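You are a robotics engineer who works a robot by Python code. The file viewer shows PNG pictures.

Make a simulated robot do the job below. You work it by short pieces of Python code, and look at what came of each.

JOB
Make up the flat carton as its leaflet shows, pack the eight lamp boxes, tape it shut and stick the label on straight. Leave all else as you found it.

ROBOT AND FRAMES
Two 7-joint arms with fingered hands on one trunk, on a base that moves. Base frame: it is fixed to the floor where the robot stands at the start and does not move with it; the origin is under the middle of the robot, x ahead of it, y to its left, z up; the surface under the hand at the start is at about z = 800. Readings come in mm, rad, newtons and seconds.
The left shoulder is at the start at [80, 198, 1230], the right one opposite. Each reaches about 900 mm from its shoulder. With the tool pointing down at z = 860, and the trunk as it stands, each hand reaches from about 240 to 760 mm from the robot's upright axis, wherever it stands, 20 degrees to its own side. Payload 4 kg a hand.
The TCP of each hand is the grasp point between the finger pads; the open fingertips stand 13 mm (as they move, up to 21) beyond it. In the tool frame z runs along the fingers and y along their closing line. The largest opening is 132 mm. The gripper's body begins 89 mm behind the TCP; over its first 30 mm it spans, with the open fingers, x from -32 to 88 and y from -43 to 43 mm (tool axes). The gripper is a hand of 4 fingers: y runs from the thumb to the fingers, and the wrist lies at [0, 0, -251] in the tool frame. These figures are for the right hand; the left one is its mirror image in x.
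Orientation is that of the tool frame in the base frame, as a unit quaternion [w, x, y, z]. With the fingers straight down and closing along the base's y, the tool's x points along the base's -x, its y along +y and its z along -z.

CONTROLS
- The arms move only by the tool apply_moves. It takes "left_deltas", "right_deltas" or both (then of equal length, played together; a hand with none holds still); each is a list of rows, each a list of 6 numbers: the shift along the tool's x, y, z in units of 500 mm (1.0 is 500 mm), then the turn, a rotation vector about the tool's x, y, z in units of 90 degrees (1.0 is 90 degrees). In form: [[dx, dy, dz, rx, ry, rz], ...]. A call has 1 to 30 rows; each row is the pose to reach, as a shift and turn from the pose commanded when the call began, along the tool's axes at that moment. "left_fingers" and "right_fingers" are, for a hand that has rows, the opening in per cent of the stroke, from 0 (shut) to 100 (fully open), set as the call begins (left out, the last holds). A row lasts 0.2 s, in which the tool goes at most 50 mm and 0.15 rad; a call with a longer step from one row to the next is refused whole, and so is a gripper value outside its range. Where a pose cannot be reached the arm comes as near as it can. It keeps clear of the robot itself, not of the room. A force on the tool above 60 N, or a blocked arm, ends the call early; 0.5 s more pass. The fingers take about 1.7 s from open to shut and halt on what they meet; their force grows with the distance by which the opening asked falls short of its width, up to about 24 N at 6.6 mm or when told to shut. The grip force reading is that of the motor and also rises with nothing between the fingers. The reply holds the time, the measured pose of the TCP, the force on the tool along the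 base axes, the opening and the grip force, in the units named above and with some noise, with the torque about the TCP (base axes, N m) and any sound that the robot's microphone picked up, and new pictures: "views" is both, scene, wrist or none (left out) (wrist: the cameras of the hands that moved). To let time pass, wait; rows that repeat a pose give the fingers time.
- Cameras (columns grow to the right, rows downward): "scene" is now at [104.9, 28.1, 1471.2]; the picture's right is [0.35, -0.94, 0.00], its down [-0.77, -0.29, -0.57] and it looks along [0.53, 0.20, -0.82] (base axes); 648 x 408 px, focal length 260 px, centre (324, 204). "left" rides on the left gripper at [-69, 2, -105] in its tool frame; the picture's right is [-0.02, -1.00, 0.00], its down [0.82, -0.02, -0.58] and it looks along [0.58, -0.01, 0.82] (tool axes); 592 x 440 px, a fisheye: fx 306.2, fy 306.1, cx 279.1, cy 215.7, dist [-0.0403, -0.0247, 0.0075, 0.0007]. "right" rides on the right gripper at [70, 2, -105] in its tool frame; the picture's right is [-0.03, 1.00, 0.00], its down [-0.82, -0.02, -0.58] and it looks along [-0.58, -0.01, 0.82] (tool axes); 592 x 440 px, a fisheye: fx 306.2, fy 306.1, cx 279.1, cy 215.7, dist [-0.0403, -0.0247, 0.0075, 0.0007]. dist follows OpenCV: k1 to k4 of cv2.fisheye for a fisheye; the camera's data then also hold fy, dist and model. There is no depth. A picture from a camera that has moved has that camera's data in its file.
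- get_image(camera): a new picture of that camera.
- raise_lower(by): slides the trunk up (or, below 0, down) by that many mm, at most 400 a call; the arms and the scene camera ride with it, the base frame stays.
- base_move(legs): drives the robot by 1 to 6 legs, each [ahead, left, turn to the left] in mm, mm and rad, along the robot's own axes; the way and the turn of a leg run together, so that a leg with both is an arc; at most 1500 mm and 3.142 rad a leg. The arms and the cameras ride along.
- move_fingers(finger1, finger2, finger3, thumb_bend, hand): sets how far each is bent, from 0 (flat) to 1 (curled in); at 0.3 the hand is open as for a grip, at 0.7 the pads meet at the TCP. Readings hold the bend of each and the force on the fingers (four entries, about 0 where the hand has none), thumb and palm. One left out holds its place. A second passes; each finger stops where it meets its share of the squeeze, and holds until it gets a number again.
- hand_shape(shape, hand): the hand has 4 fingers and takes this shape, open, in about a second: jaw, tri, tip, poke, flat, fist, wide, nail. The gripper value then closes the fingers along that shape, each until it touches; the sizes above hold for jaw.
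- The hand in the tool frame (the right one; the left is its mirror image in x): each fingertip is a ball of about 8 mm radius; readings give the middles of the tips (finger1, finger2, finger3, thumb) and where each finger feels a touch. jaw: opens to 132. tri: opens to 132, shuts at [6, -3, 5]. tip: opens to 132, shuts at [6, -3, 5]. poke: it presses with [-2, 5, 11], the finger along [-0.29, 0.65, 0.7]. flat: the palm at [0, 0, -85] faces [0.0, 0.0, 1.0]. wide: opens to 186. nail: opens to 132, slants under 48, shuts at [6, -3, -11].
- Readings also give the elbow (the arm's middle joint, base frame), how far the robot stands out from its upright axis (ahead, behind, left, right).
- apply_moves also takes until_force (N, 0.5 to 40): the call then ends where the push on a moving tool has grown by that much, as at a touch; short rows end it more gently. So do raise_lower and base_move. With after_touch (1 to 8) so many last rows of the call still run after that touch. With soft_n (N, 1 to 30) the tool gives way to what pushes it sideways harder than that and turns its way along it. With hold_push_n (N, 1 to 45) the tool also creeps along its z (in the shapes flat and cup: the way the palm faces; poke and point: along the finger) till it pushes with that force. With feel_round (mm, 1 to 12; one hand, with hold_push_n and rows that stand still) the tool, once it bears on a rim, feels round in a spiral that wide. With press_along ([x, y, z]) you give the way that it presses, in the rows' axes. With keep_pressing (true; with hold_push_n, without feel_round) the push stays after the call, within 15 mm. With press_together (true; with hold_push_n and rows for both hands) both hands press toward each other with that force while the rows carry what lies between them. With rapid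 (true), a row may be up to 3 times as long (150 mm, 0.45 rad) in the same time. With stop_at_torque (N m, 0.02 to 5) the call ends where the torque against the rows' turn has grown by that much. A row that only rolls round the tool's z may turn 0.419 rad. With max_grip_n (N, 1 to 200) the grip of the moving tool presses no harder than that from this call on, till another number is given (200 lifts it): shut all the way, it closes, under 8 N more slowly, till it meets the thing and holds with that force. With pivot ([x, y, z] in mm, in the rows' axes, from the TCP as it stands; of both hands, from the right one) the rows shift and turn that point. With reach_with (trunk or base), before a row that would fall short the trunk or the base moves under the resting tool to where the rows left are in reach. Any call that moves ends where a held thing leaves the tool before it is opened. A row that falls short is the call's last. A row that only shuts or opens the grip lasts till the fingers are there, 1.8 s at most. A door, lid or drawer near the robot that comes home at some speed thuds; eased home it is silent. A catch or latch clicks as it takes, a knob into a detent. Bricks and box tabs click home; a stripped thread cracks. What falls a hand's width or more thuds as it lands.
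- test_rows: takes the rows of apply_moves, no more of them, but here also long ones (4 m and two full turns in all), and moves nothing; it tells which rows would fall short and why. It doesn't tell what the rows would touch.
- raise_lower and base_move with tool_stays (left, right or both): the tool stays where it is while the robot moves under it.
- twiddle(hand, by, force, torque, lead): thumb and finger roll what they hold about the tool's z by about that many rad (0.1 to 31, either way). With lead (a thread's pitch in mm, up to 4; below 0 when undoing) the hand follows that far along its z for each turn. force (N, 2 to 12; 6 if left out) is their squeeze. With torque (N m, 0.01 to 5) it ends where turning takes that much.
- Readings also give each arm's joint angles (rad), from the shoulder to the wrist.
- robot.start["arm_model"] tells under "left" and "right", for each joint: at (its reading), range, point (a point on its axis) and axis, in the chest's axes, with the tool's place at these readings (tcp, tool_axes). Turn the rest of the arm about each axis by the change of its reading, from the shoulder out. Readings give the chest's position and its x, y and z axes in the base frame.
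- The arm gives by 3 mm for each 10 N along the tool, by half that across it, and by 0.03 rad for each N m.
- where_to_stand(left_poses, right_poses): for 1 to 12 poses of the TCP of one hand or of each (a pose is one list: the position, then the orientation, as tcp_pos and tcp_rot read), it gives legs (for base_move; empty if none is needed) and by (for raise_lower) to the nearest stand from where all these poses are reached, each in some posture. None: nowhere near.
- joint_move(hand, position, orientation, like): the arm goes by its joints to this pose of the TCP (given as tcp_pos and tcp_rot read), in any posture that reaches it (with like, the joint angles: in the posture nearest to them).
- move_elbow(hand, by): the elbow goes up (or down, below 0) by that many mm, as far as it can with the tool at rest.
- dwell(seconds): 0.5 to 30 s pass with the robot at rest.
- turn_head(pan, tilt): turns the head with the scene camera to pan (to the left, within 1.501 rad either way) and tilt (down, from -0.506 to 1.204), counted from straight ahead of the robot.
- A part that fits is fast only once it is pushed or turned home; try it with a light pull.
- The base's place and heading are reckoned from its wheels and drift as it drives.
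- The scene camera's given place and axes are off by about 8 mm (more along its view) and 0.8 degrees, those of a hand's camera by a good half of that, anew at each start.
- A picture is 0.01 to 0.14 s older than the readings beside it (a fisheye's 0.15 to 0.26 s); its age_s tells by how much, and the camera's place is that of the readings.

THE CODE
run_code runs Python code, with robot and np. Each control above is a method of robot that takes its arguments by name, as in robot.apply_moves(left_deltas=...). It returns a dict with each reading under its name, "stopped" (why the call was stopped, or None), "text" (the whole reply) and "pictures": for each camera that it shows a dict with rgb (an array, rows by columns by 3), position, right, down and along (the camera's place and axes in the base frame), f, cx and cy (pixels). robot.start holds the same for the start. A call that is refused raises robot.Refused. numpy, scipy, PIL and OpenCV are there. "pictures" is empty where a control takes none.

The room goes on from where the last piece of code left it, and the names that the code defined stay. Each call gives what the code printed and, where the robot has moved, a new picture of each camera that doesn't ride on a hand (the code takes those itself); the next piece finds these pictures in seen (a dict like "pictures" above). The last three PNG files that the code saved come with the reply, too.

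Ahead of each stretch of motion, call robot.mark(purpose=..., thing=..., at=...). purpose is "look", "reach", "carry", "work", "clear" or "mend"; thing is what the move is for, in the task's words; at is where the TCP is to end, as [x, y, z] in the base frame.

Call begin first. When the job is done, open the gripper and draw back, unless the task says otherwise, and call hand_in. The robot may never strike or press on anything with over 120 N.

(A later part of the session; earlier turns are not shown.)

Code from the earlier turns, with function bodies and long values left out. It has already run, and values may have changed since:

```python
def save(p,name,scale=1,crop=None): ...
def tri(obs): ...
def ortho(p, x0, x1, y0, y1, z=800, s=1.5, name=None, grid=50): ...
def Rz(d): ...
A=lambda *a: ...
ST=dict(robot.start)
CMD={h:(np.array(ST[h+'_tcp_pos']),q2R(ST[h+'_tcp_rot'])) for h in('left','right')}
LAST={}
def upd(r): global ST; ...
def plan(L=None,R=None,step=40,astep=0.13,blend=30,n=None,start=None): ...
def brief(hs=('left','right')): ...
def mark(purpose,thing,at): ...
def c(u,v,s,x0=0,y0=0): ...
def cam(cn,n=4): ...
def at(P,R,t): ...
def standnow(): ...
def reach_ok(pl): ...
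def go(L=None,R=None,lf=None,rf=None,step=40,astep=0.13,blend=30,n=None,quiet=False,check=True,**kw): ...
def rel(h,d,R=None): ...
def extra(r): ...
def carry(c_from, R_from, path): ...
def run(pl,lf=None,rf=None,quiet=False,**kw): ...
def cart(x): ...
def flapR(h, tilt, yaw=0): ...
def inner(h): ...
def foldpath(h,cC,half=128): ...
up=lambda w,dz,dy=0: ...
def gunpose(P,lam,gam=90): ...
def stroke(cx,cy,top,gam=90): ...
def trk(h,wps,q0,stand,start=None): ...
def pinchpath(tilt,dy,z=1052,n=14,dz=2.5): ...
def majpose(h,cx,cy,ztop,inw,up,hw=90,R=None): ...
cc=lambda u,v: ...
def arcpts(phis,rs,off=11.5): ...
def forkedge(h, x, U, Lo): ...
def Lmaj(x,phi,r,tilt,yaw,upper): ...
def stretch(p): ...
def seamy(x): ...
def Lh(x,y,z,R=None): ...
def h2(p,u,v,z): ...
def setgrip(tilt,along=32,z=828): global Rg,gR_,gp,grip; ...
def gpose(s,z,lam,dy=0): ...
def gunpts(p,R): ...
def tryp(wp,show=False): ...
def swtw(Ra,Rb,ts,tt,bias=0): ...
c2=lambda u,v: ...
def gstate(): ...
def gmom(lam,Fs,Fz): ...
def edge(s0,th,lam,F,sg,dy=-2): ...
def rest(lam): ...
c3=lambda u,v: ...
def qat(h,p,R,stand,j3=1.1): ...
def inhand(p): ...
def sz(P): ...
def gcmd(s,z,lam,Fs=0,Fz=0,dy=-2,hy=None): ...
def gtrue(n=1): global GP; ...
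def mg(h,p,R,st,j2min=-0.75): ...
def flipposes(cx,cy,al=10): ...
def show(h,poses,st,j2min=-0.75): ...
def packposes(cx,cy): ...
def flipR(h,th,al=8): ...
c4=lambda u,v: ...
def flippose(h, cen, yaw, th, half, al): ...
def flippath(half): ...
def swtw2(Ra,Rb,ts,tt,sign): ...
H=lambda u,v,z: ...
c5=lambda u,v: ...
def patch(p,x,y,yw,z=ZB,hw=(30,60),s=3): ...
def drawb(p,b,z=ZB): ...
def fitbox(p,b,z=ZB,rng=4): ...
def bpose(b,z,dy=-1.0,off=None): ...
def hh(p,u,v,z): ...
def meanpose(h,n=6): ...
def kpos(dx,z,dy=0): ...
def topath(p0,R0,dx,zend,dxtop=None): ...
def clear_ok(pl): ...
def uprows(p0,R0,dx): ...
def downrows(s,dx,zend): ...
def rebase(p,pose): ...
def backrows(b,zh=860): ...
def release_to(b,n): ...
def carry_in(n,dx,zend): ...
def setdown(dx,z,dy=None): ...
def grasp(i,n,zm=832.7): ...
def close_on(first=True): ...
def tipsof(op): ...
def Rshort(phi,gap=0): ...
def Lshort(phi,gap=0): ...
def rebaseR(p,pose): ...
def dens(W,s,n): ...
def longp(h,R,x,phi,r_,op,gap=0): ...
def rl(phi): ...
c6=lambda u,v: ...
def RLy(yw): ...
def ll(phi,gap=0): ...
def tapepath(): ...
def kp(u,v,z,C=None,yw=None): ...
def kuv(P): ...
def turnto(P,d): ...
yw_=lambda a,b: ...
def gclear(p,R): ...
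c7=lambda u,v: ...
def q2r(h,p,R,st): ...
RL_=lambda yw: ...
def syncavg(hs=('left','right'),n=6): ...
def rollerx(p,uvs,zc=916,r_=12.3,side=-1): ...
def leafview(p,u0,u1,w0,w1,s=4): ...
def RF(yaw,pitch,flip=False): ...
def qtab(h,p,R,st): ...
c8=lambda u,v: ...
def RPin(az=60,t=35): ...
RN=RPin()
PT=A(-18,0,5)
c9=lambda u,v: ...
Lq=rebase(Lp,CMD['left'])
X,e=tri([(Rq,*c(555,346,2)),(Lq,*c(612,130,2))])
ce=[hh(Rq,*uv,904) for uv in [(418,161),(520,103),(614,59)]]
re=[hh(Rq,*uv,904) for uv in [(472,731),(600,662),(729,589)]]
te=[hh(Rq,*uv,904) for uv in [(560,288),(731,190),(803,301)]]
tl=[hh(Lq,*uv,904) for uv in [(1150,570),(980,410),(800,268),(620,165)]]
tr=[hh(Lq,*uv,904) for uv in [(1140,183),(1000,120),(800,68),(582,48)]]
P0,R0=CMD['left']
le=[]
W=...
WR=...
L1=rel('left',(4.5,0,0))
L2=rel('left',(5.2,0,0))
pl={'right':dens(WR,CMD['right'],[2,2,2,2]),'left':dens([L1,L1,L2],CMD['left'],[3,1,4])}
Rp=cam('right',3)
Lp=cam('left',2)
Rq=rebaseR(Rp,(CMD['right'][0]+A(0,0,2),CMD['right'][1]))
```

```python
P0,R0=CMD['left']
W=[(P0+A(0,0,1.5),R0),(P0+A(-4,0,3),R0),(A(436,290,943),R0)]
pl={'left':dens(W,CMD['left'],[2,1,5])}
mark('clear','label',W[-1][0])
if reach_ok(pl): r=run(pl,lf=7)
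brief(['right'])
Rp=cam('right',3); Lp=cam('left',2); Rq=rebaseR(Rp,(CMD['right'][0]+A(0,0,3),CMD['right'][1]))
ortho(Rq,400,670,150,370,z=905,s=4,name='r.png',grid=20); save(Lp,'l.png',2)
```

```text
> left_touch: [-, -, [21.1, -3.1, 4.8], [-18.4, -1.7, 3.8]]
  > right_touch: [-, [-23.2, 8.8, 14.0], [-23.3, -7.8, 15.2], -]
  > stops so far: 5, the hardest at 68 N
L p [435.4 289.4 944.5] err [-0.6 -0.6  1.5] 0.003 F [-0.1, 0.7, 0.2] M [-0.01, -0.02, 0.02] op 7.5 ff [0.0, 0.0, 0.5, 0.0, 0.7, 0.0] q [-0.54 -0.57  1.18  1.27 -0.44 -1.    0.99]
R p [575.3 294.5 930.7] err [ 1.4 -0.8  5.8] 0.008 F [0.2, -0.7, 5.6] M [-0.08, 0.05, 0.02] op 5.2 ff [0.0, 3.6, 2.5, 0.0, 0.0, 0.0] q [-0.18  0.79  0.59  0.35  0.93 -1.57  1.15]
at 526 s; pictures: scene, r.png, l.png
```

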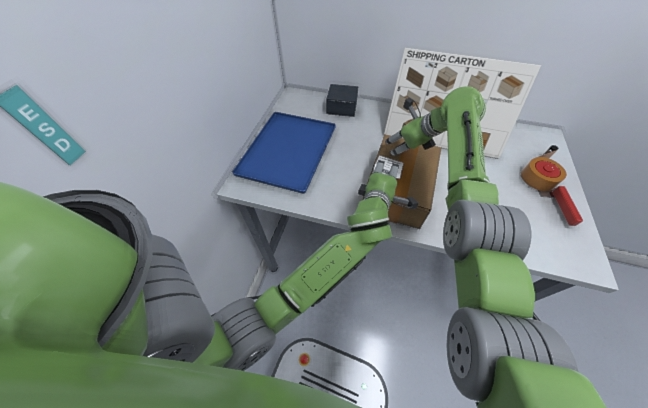

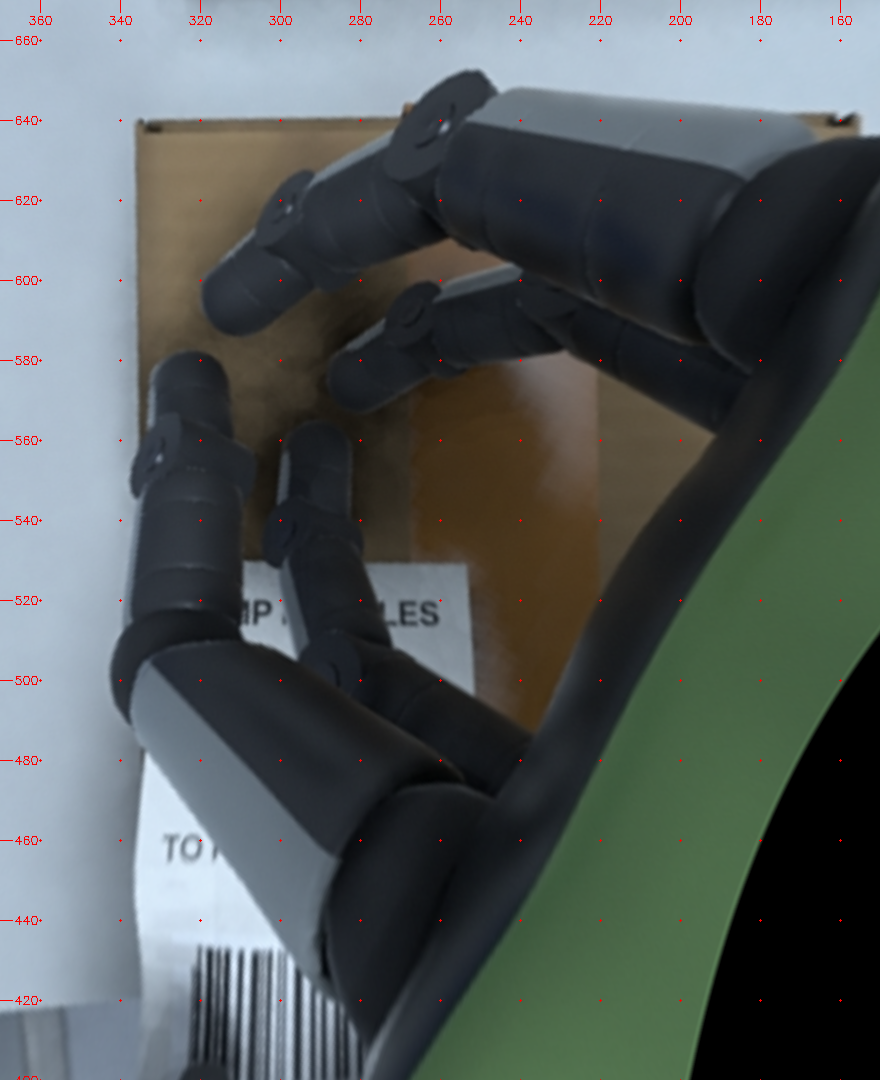

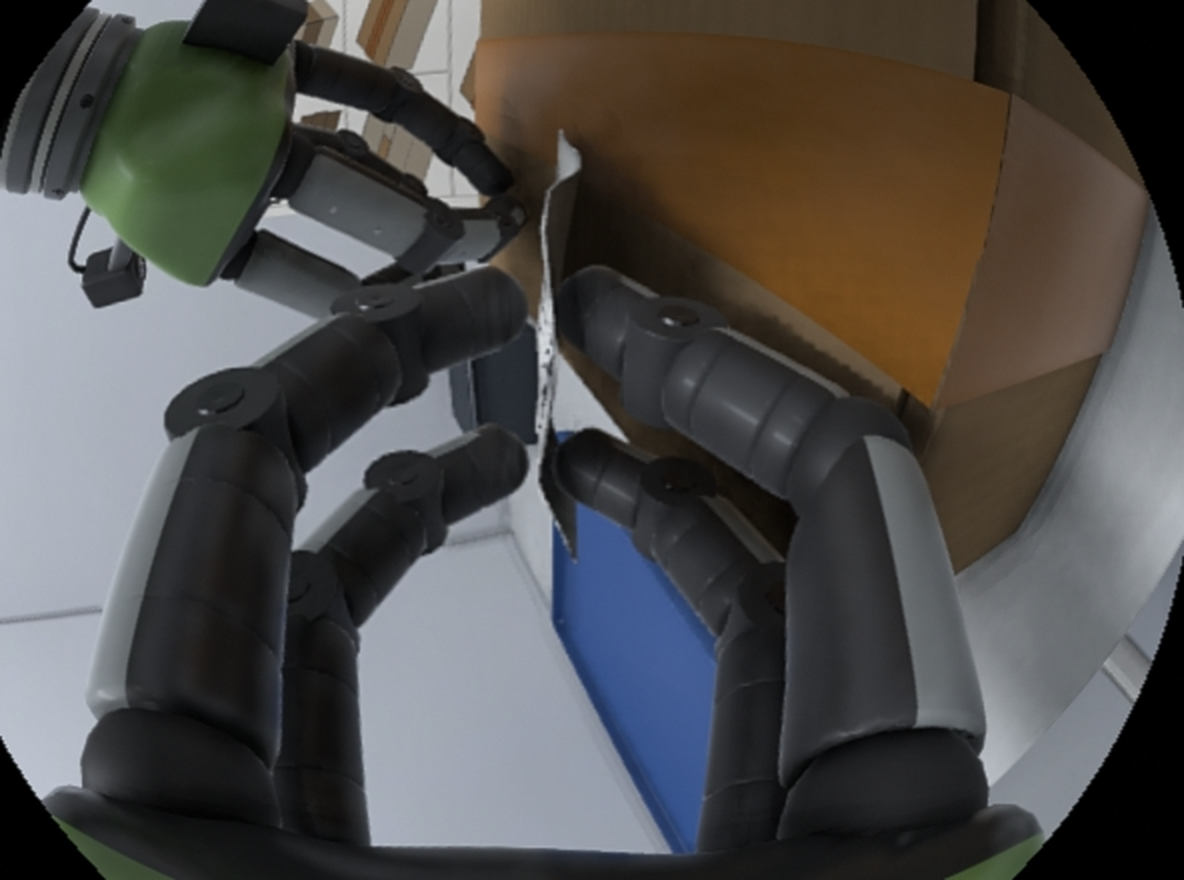

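```python
Lp=cam('left',6); Rp=cam('right',6); S=cam('scene',6)
save(stretch(Lp),'l.png',5,(220,50,360,300)); save(stretch(Rp),'r.png',2); save(S,'s.png',10,(350,120,450,220))
print(LAST['r']['text'])
```

```text
time_s: 525.8
left_tcp_pos: [435.4, 289.4, 944.5]
left_tcp_rot: [0.396, 0.578, 0.588, 0.404]
left_contact_force: [-0.1, 0.7, 0.2]
left_moment: [-0.01, -0.02, 0.02]
left_opening: 7.5
left_grasp_force: 0.0
left_shape: jaw
left_bend: [0.69, 0.69, 0.69, 0.68]
left_finger forces: [0.0, 0.0, 0.5, 0.0, 0.7, 0.0]
left_fingertips: [[-18.2, 10.7, 3.4], [17.5, 11.0, 5.2], [17.9, -9.7, 3.6], [-18.9, -9.0, 3.6]]
left_touch: [-, -, [21.1, -3.1, 4.8], [-18.4, -1.7, 3.8]]
left_joint angles: [-0.536, -0.574, 1.178, 1.269, -0.435, -1.002, 0.99]
left_elbow: [-60.3, 437.0, 979.3]
right_tcp_pos: [575.3, 294.5, 930.7]
right_tcp_rot: [-0.149, 0.825, 0.478, 0.264]
right_contact_force: [0.2, -0.7, 5.6]
right_moment: [-0.08, 0.05, 0.02]
right_opening: 5.2
right_grasp_force: 0.1
right_shape: jaw
right_bend: [0.68, 0.69, 0.69, 0.68]
right_finger forces: [0.0, 3.6, 2.5, 0.0, 0.0, 0.0]
right_fingertips: [[18.4, 11.6, 5.3], [-17.7, 9.6, 5.1], [-18.3, -10.1, 5.0], [17.7, -9.8, 5.1]]
right_touch: [-, [-23.2, 8.8, 14.0], [-23.3, -7.8, 15.2], -]
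right_joint angles: [-0.178, 0.791, 0.586, 0.353, 0.932, -1.574, 1.147]
right_elbow: [198.0, 116.5, 1123.2]
left joints allow a turn about the tool's z of: [4.014, -2.094]
trunk travel left (down, up): [-648.0, 192.0]
robot x, y, heading: [-167.3, 256.7, 0.005]
stands out: [792.0, 275.0, 323.0, 277.0]
chest position: [-166.8, 259.0, 1238.0]
chest axes: [[1.0, 0.0036, -0.0018], [-0.0036, 1.0, 0.0], [0.0018, 0.0, 1.0]]
head pan, tilt: [0.356, 0.962]
stops so far: 5, the hardest at 68 N
at 526 s; pictures: l.png, r.png, s.png
```

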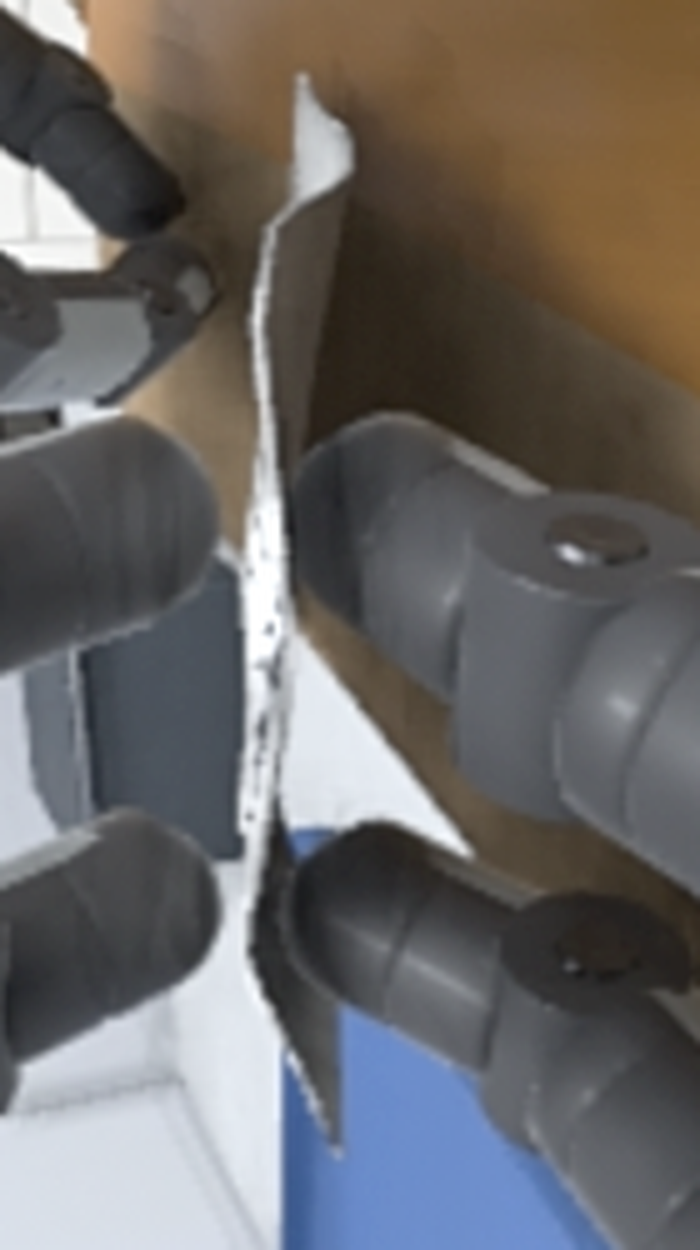

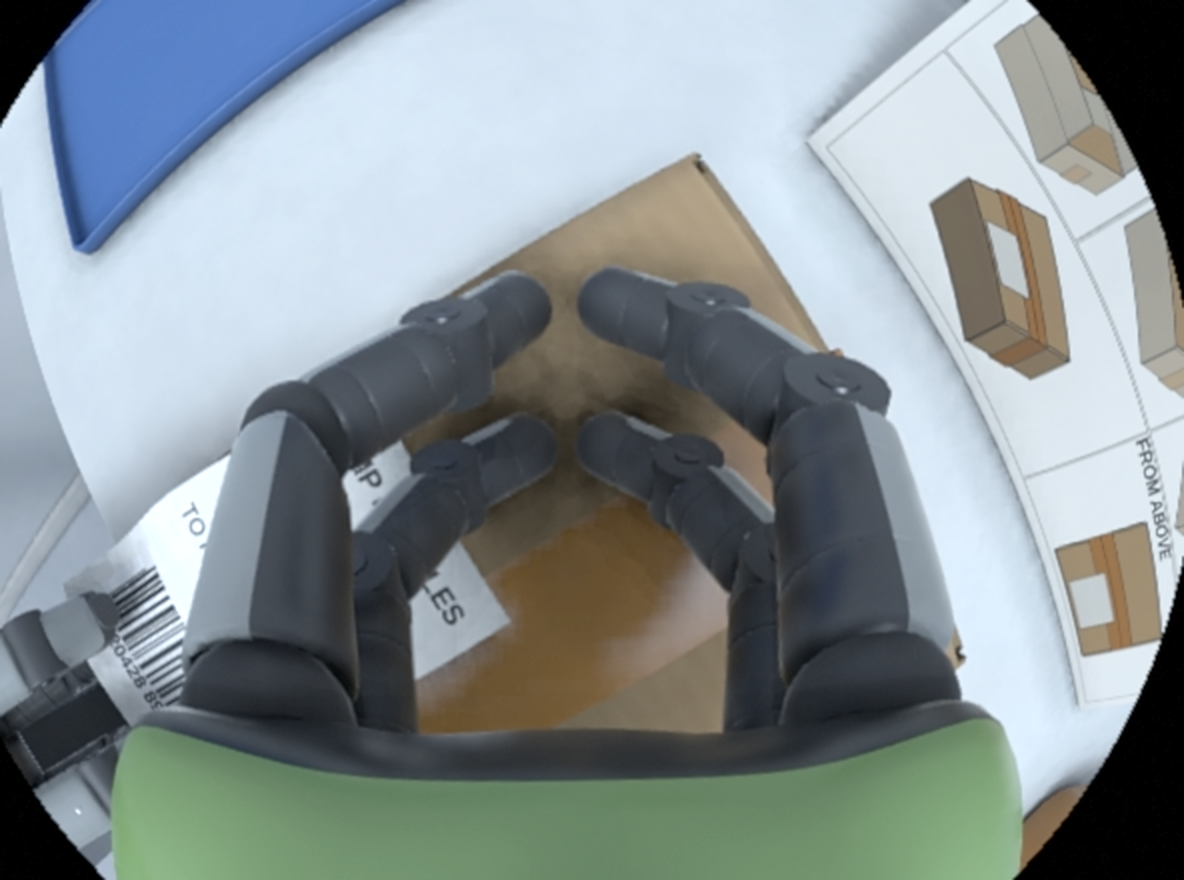

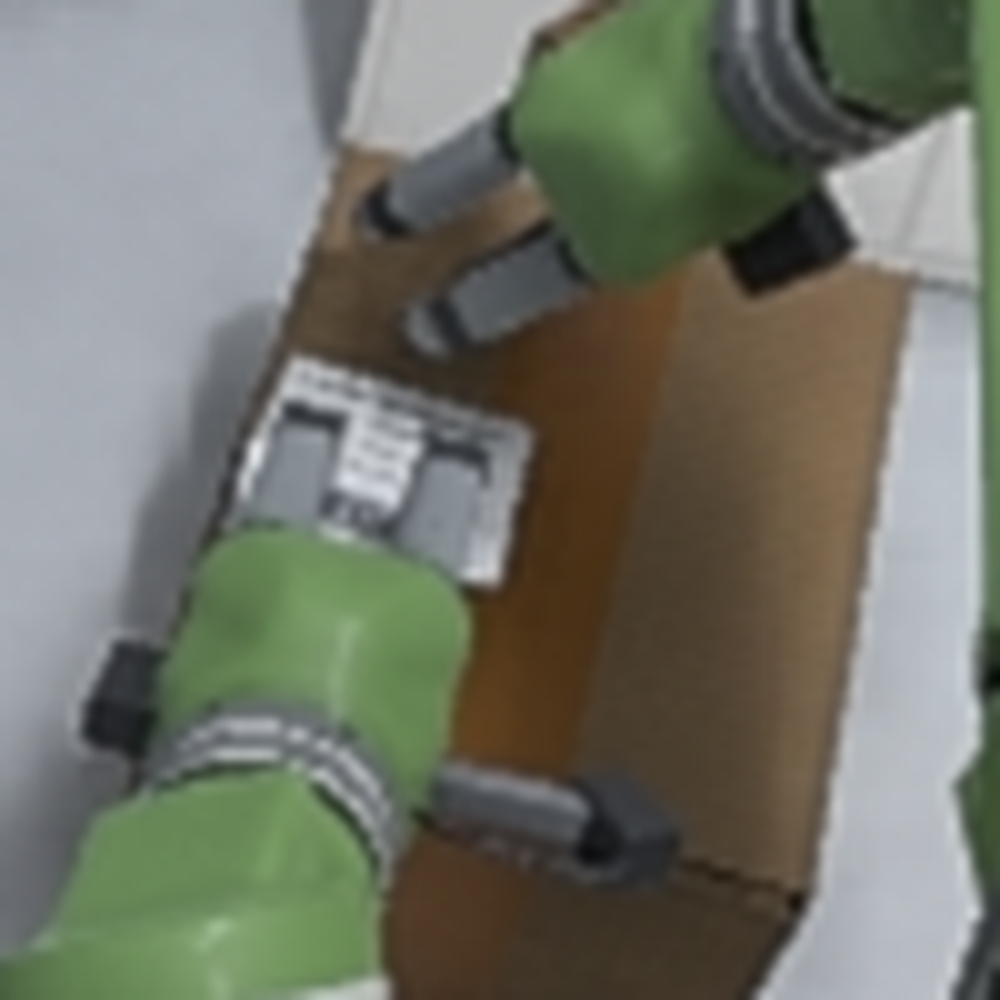

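```python
def RXo(yaw=-15,t=33):
    t=np.radians(t); x=A(1,0,0); z=A(0,np.sin(t),-np.cos(t)); return Rz(yaw)@np.column_stack([x,np.cross(z,x),z])
RX_=RXo(); PX=A(0,10.6,5)
print(qtab('right',at(A(543,290,913),RX_,PX),RX_,standnow()))
mark('mend','label',CMD['left'][0])
r=go(L=[CMD['left']],lf=0,max_grip_n=6,check=False)
WR=[rel('right',(2,-6,22)),(at(A(560,235,955),RX_,PX),RX_)]
plR=plan(R=WR,step=25,astep=0.13,blend=15)['right']; N=len(plR)
L1=(A(441,290,962),RF(0.95,18))
pl={'right':plR,'left':dens([CMD['left'],L1],CMD['left'],[N-6,6])}
mark('mend','label',L1[0])
if reach_ok(pl): r=run(pl)
Lp=cam('left',3); Rp=cam('right',3); save(Lp,'l.png',2); save(Rp,'r.png',2)
```

```text
[[-0.17  0.87  0.62  0.14  1.03 -1.67  2.47]
 [-0.17  0.85  0.52  0.33  1.06 -1.75  2.55]
 [-0.17  0.92  0.19  0.7   1.12 -1.88  2.66]
 [-0.17  1.15 -0.31  1.01  1.14 -1.93  2.7 ]]
  > left_mean force: [0.24, -0.08, -0.16]
  > left_touch: [[-19.0, -1.9, 4.9], [16.5, -1.0, 4.8], [21.7, -3.5, 5.4], [-17.5, -1.6, 5.6]]
  > right_mean force: [0.19, -0.75, 6.27]
  > right_touch: [-, [-22.9, 9.1, 14.3], [-23.6, -7.7, 14.5], -]
  > stops so far: 5, the hardest at 68 N
L p [435.6 289.4 944.6] err [-0.4 -0.6  1.6] 0.003 F [0.4, -0.4, 0.5] M [0.01, -0.02, 0.01] op 0.3 ff [0.6, 1.1, 0.6, 0.0, 0.7, 0.0] q [-0.54 -0.57  1.18  1.27 -0.44 -1.    0.99]
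  > left_touch: [[-18.9, -1.0, 4.1], [18.1, -1.7, 4.7], [18.6, -2.1, 5.5], [-17.5, -1.2, 4.8]]
  > stops so far: 5, the hardest at 68 N
R p [564.5 241.6 965.5] err [2.9 0.6 0.5] 0.002 F [0.2, -0.1, 0.4] M [0.02, 0.0, 0.01] op 5.3 ff [0.0, 0.1, 0.0, 0.0, 0.1, 0.0] q [-0.07  1.    0.58  0.1   1.1  -1.78  2.46]
L p [441.8 290.9 962.5] err [0.8 0.9 0.5] 0.004 F [-0.1, -0.3, -0.4] M [0.02, 0.0, -0.03] op 1.1 ff [3.4, 3.4, 2.4, 0.1, 2.4, 0.0] q [-0.54 -0.61  1.25  1.24 -0.49 -0.96  1.  ]
at 530 s; pictures: scene, l.png, r.png
```

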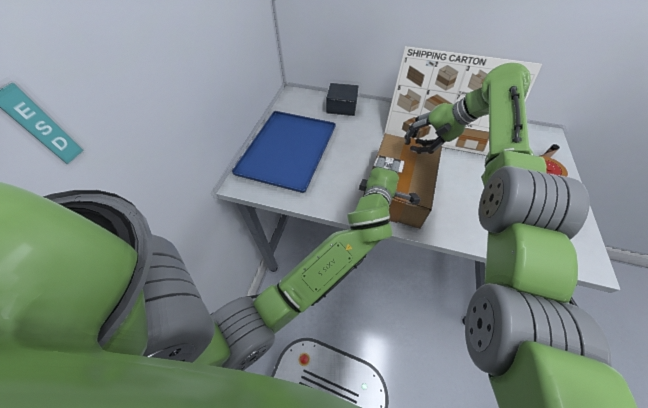

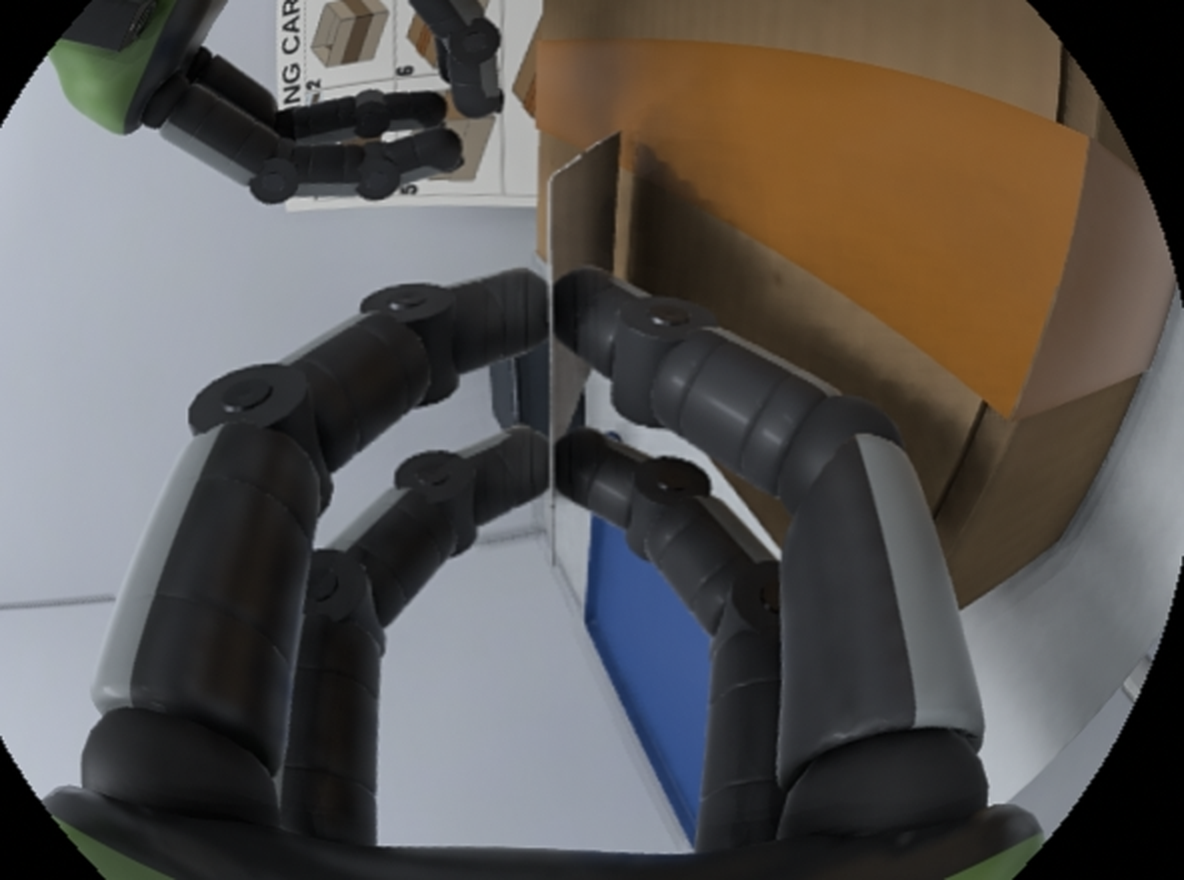

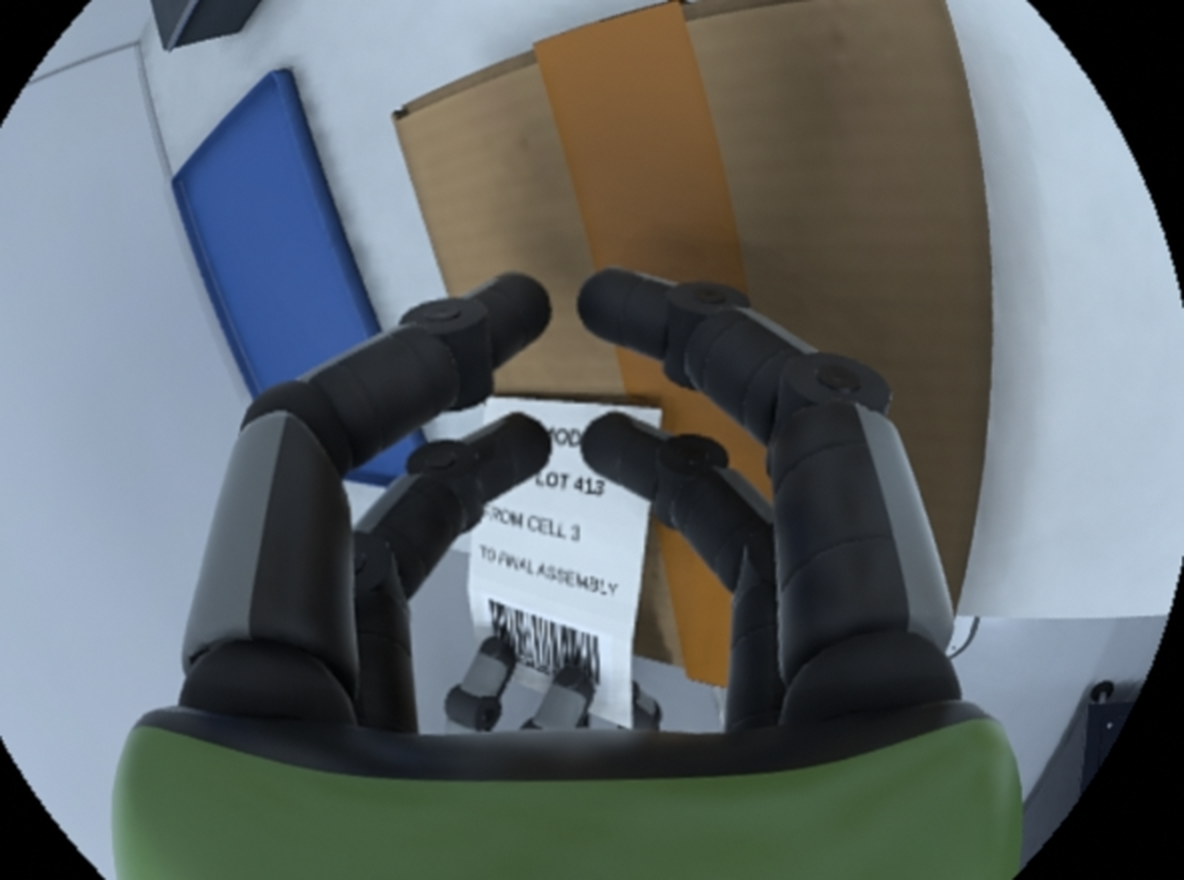

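```python
Rq=rebaseR(Rp,CMD['right']); Lq=rebase(Lp,CMD['left'])
X,e=tri([(Rq,*c(661,409,2)),(Lq,*c(621,131,2))]); print('FR tri',X.round(1),e)
for zz in (908,911,914):
    a,b=hh(Rq,487,397,zz),hh(Rq,661,409,zz); print(zz,a.round(1),b.round(1),'w',np.linalg.norm(a-b).round(1),'yaw',(yw_(b,a)-90).round(2))
ce=[hh(Rq,*uv,904) for uv in [(448,293),(420,200),(394,118)]]; print('left edge',np.round(ce,1),yw_(ce[0],ce[2]))
re=[hh(Rq,*uv,904) for uv in [(958,600),(992,300),(946,3)]]; print('right edge',np.round(re,1),yw_(re[0],re[2]))
te=[hh(Rq,*uv,904) for uv in [(686,678),(626,392),(534,44),(679,2)]]; print('tape',np.round(te,1),yw_(te[0],te[2]))
print('flap far edge',hh(Rq,410,112,904),hh(Rq,530,65,904))
```

```text
FR tri [527.5 252.5 911. ] [array([-0.8,  0.1]), array([ 0.4, -0.6])]
908 [526.7 329.1 908. ] [525.9 253.8 908. ] w 75.4 yaw -0.66
911 [528.4 325.9 911. ] [527.6 252.  911. ] w 73.9 yaw -0.66
914 [530.1 322.6 914. ] [529.3 250.2 914. ] w 72.4 yaw -0.66
left edge [[569.3 336.4 904. ]
 [607.2 336.  904. ]
 [641.2 336.9 904. ]] 0.404710923449051
right edge [[458.1 149.9 904. ]
 [562.2 150.5 904. ]
 [638.6 151.1 904. ]] 0.38453746016756735
tape [[377.6 267.  904. ]
 [529.3 268.2 904. ]
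 [646.8 269.1 904. ]
 [646.6 221.3 904. ]] 0.45805597120404185
flap far edge [640.74373696 327.8632918  904.        ] [640.56802667 272.61791264 904.        ]
at 530 s; pictures: none, as the robot has not moved
```

```python
W=[(A(465,288.5,965),RF(1.5,18)),(A(487,287.5,961),RF(2.0,18)),(A(487,287.5,955),RF(2.0,18)),(A(483,287.5,946),RF(2.0,19.5)),(A(480,287.5,939.5),RF(2.0,21))]
pl={'left':dens(W,CMD['left'],[2,2,1,2,2])}
mark('carry','label',W[-1][0])
if reach_ok(pl): r=run(pl)
Rp=cam('right',3); Lp=cam('left',2); Rq=rebaseR(Rp,CMD['right'])
ortho(Rq,430,670,130,350,z=905,s=4,name='r.png',grid=20); save(Lp,'l.png',2)
```

```text
> left_touch: [[-18.7, -0.9, 4.3], [18.6, -1.7, 4.8], [20.1, -1.8, 4.6], [-19.7, -1.1, 3.8]]
  > stops so far: 5, the hardest at 68 N
L p [478.6 285.4 941.3] err [-1.4 -2.1  1.8] 0.006 F [0.1, 0.1, -0.2] M [-0.02, 0.01, 0.0] op 1.0 ff [3.2, 3.5, 2.6, 0.1, 2.4, 0.0] q [-0.5  -0.43  1.2   1.07 -0.45 -0.96  0.99]
at 532 s; pictures: scene, r.png, l.png
```

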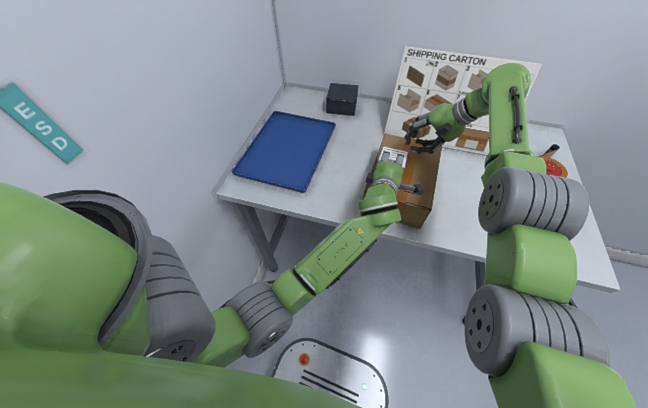

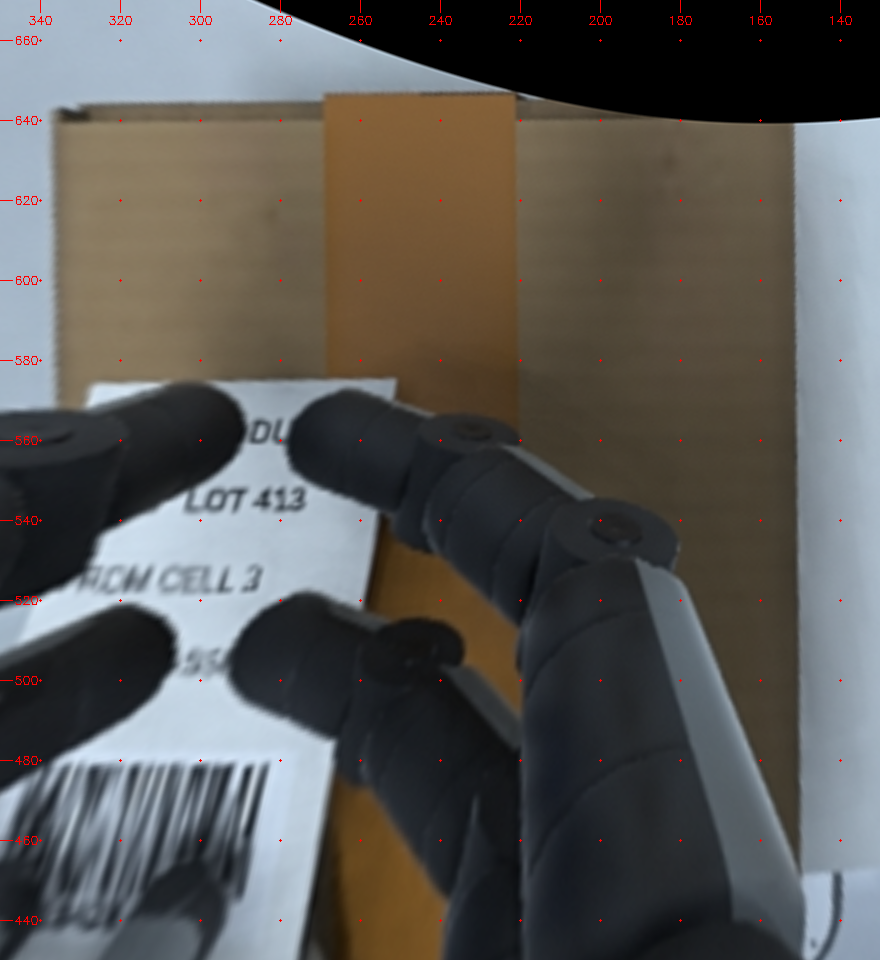

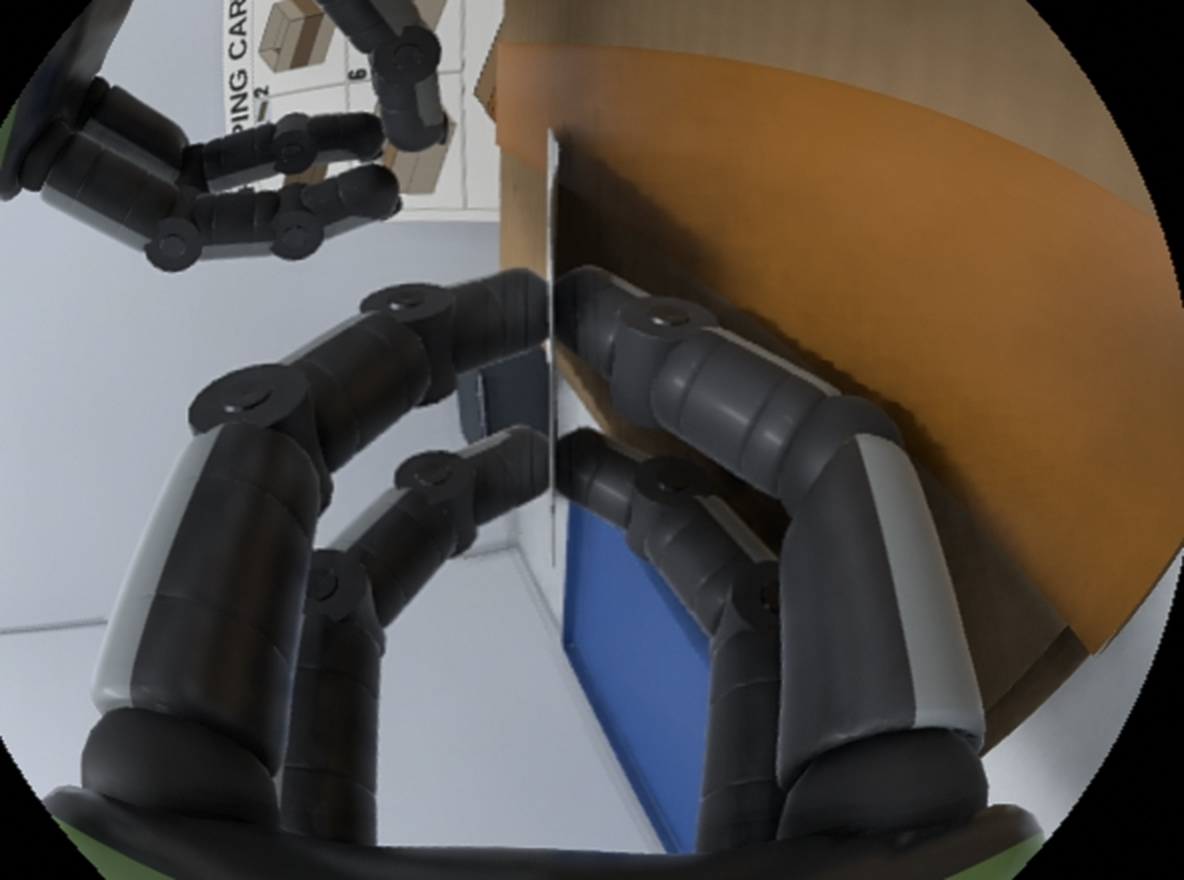

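```python
WR=[(at(A(547,278,945),RX_,PX),RX_),(at(A(544,289,930),RX_,PX),RX_),(at(A(543,289,914),RX_,PX),RX_),(at(A(543,289,905.5),RX_,PX),RX_)]
pl={'right':dens(WR,CMD['right'],[2,1,3,2])}
mark('work','label (press it on)',WR[-1][0])
if reach_ok(pl): r=run(pl)
r=upd(robot.dwell(seconds=1.0)); extra(r); brief()
Rp=cam('right',3); Lp=cam('left',3); Rq=rebaseR(Rp,(CMD['right'][0]+A(0,0,5),CMD['right'][1]))
ortho(Rq,430,670,130,350,z=905,s=4,name='r.png',grid=20); save(stretch(Lp),'l.png',2)
```

```text
> left_touch: [[-20.5, -0.1, 2.6], [17.9, -0.7, 2.1], [18.0, -2.6, 7.1], [-18.7, -2.8, 7.8]]
  > right_touch: [[17.2, 13.6, 11.0], [-21.0, 28.2, -3.5], -, -]
  > stops so far: 5, the hardest at 68 N
R p [546.9 294.2 922.2] err [ 2.3 -0.8  6.7] 0.004 F [1.7, -2.7, 11.5] M [-0.22, 0.24, 0.07] op 4.7 ff [1.1, 10.2, 0.1, 0.0, 0.0, 0.1] q [-0.16  0.87  0.56  0.27  1.05 -1.74  2.53]
  > left_mean force: [0.07, 0.9, -4.54]
  > left_touch: [[-20.1, -0.9, 1.8], [17.4, -0.9, 2.0], [18.4, -2.6, 7.1], [-18.5, -3.3, 7.9]]
  > right_mean force: [1.74, -2.0, 12.09]
  > right_touch: [[18.1, 15.2, 11.7], [-22.9, 12.7, 9.4], -, -]
  > stops so far: 5, the hardest at 68 N
L p [479.4 285.1 940.2] err [-0.6 -2.4  0.7] 0.006 F [1.2, 0.4, -3.4] M [0.03, 0.08, -0.07] op 0.1 ff [4.2, 5.0, 4.7, 0.0, 6.2, 0.0] q [-0.5  -0.45  1.26  1.02 -0.45 -0.95  0.99]
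R p [548.4 296.8 924.3] err [3.8 1.8 8.8] 0.006 F [2.5, -1.4, 13.9] M [-0.09, 0.25, 0.04] op 4.7 ff [0.7, 12.4, 0.0, 0.0, 0.0, 0.0] q [-0.16  0.87  0.56  0.27  1.06 -1.74  2.53]
at 535 s; pictures: scene, r.png, l.png
```

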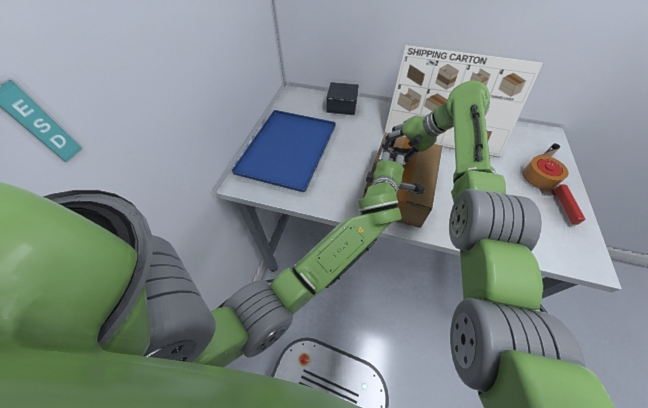

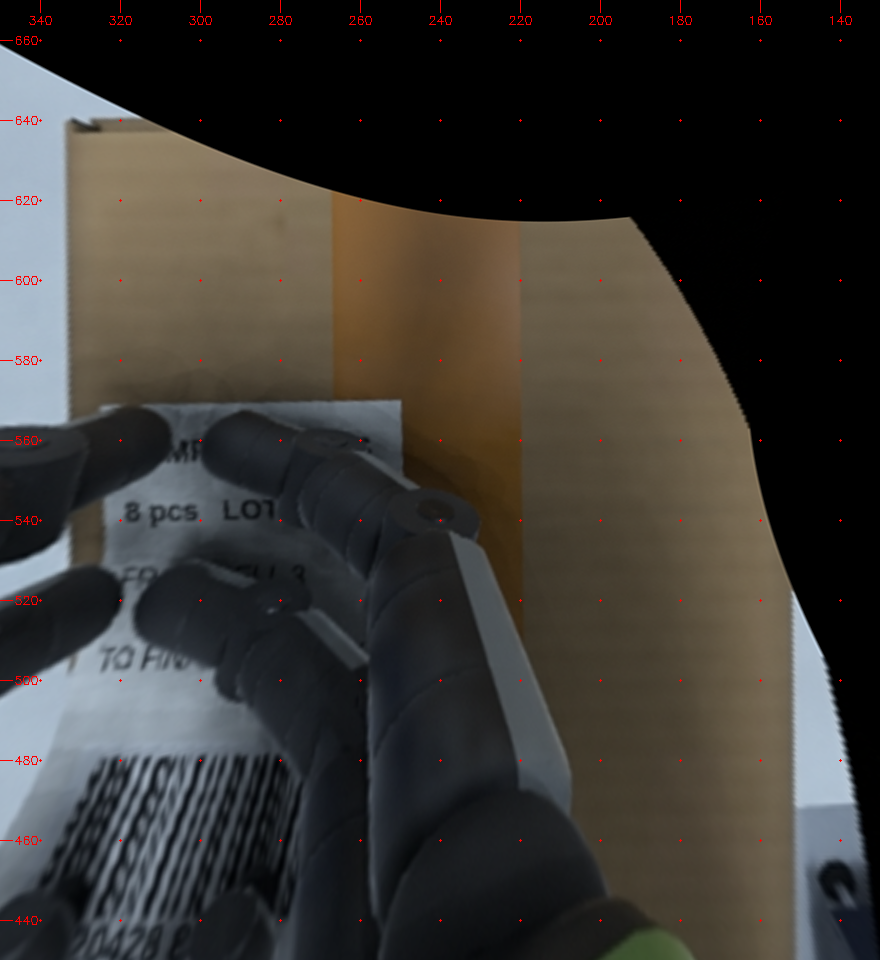

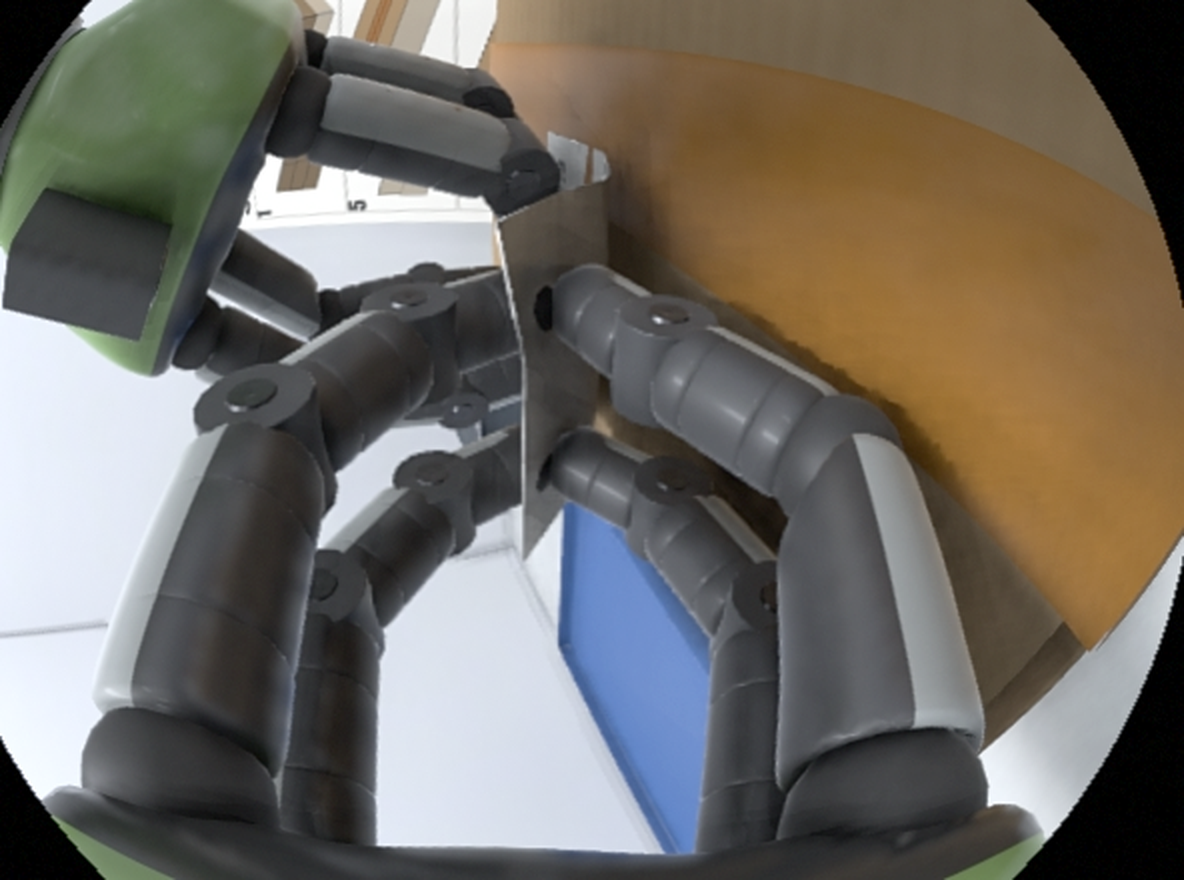

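```python
P0,R0=CMD['left']
pl={'left':[(P0+A(0,0,1),R0),(P0+A(1,0,6),R0),(P0+A(1,0,9),R0),(P0+A(1,0,9),R0)]}
mark('clear','label',pl['left'][-1][0])
r=run(pl,lf=20); brief(['right']); print(ST['left_fingertips'])
Rp=cam('right',3); Lp=cam('left',3); Rq=rebaseR(Rp,(CMD['right'][0]+A(0,0,5),CMD['right'][1]))
ortho(Rq,430,670,130,350,z=905,s=4,name='r.png',grid=20); save(stretch(Lp),'l.png',2)
```

```text
> left_touch: [-, -, -, [-15.4, -17.2, 9.9]]
  > right_touch: [[18.1, 14.9, 11.8], [-22.1, 15.8, 11.7], -, -]
  > stops so far: 5, the hardest at 68 N
L p [480.9 286.  948.9] err [-0.1 -1.5  0.4] 0.006 F [1.1, -1.5, -2.7] M [0.05, -0.01, 0.02] op 22.1 ff [0.0, 0.0, 0.2, 0.0, 0.6, 0.0] q [-0.49 -0.45  1.27  1.02 -0.44 -0.96  0.98]
R p [547.8 297.1 924.6] err [3.2 2.1 9.1] 0.009 F [1.0, 3.6, 13.4] M [0.02, 0.21, -0.11] op 4.2 ff [1.3, 11.8, 0.1, 0.0, 0.0, 0.0] q [-0.16  0.87  0.56  0.27  1.06 -1.73  2.53]
[[-18.4, 13.1, 4.1], [18.3, 13.0, 3.5], [17.5, -19.2, 5.3], [-18.9, -22.4, 6.1]]
at 538 s; pictures: scene, r.png, l.png
```

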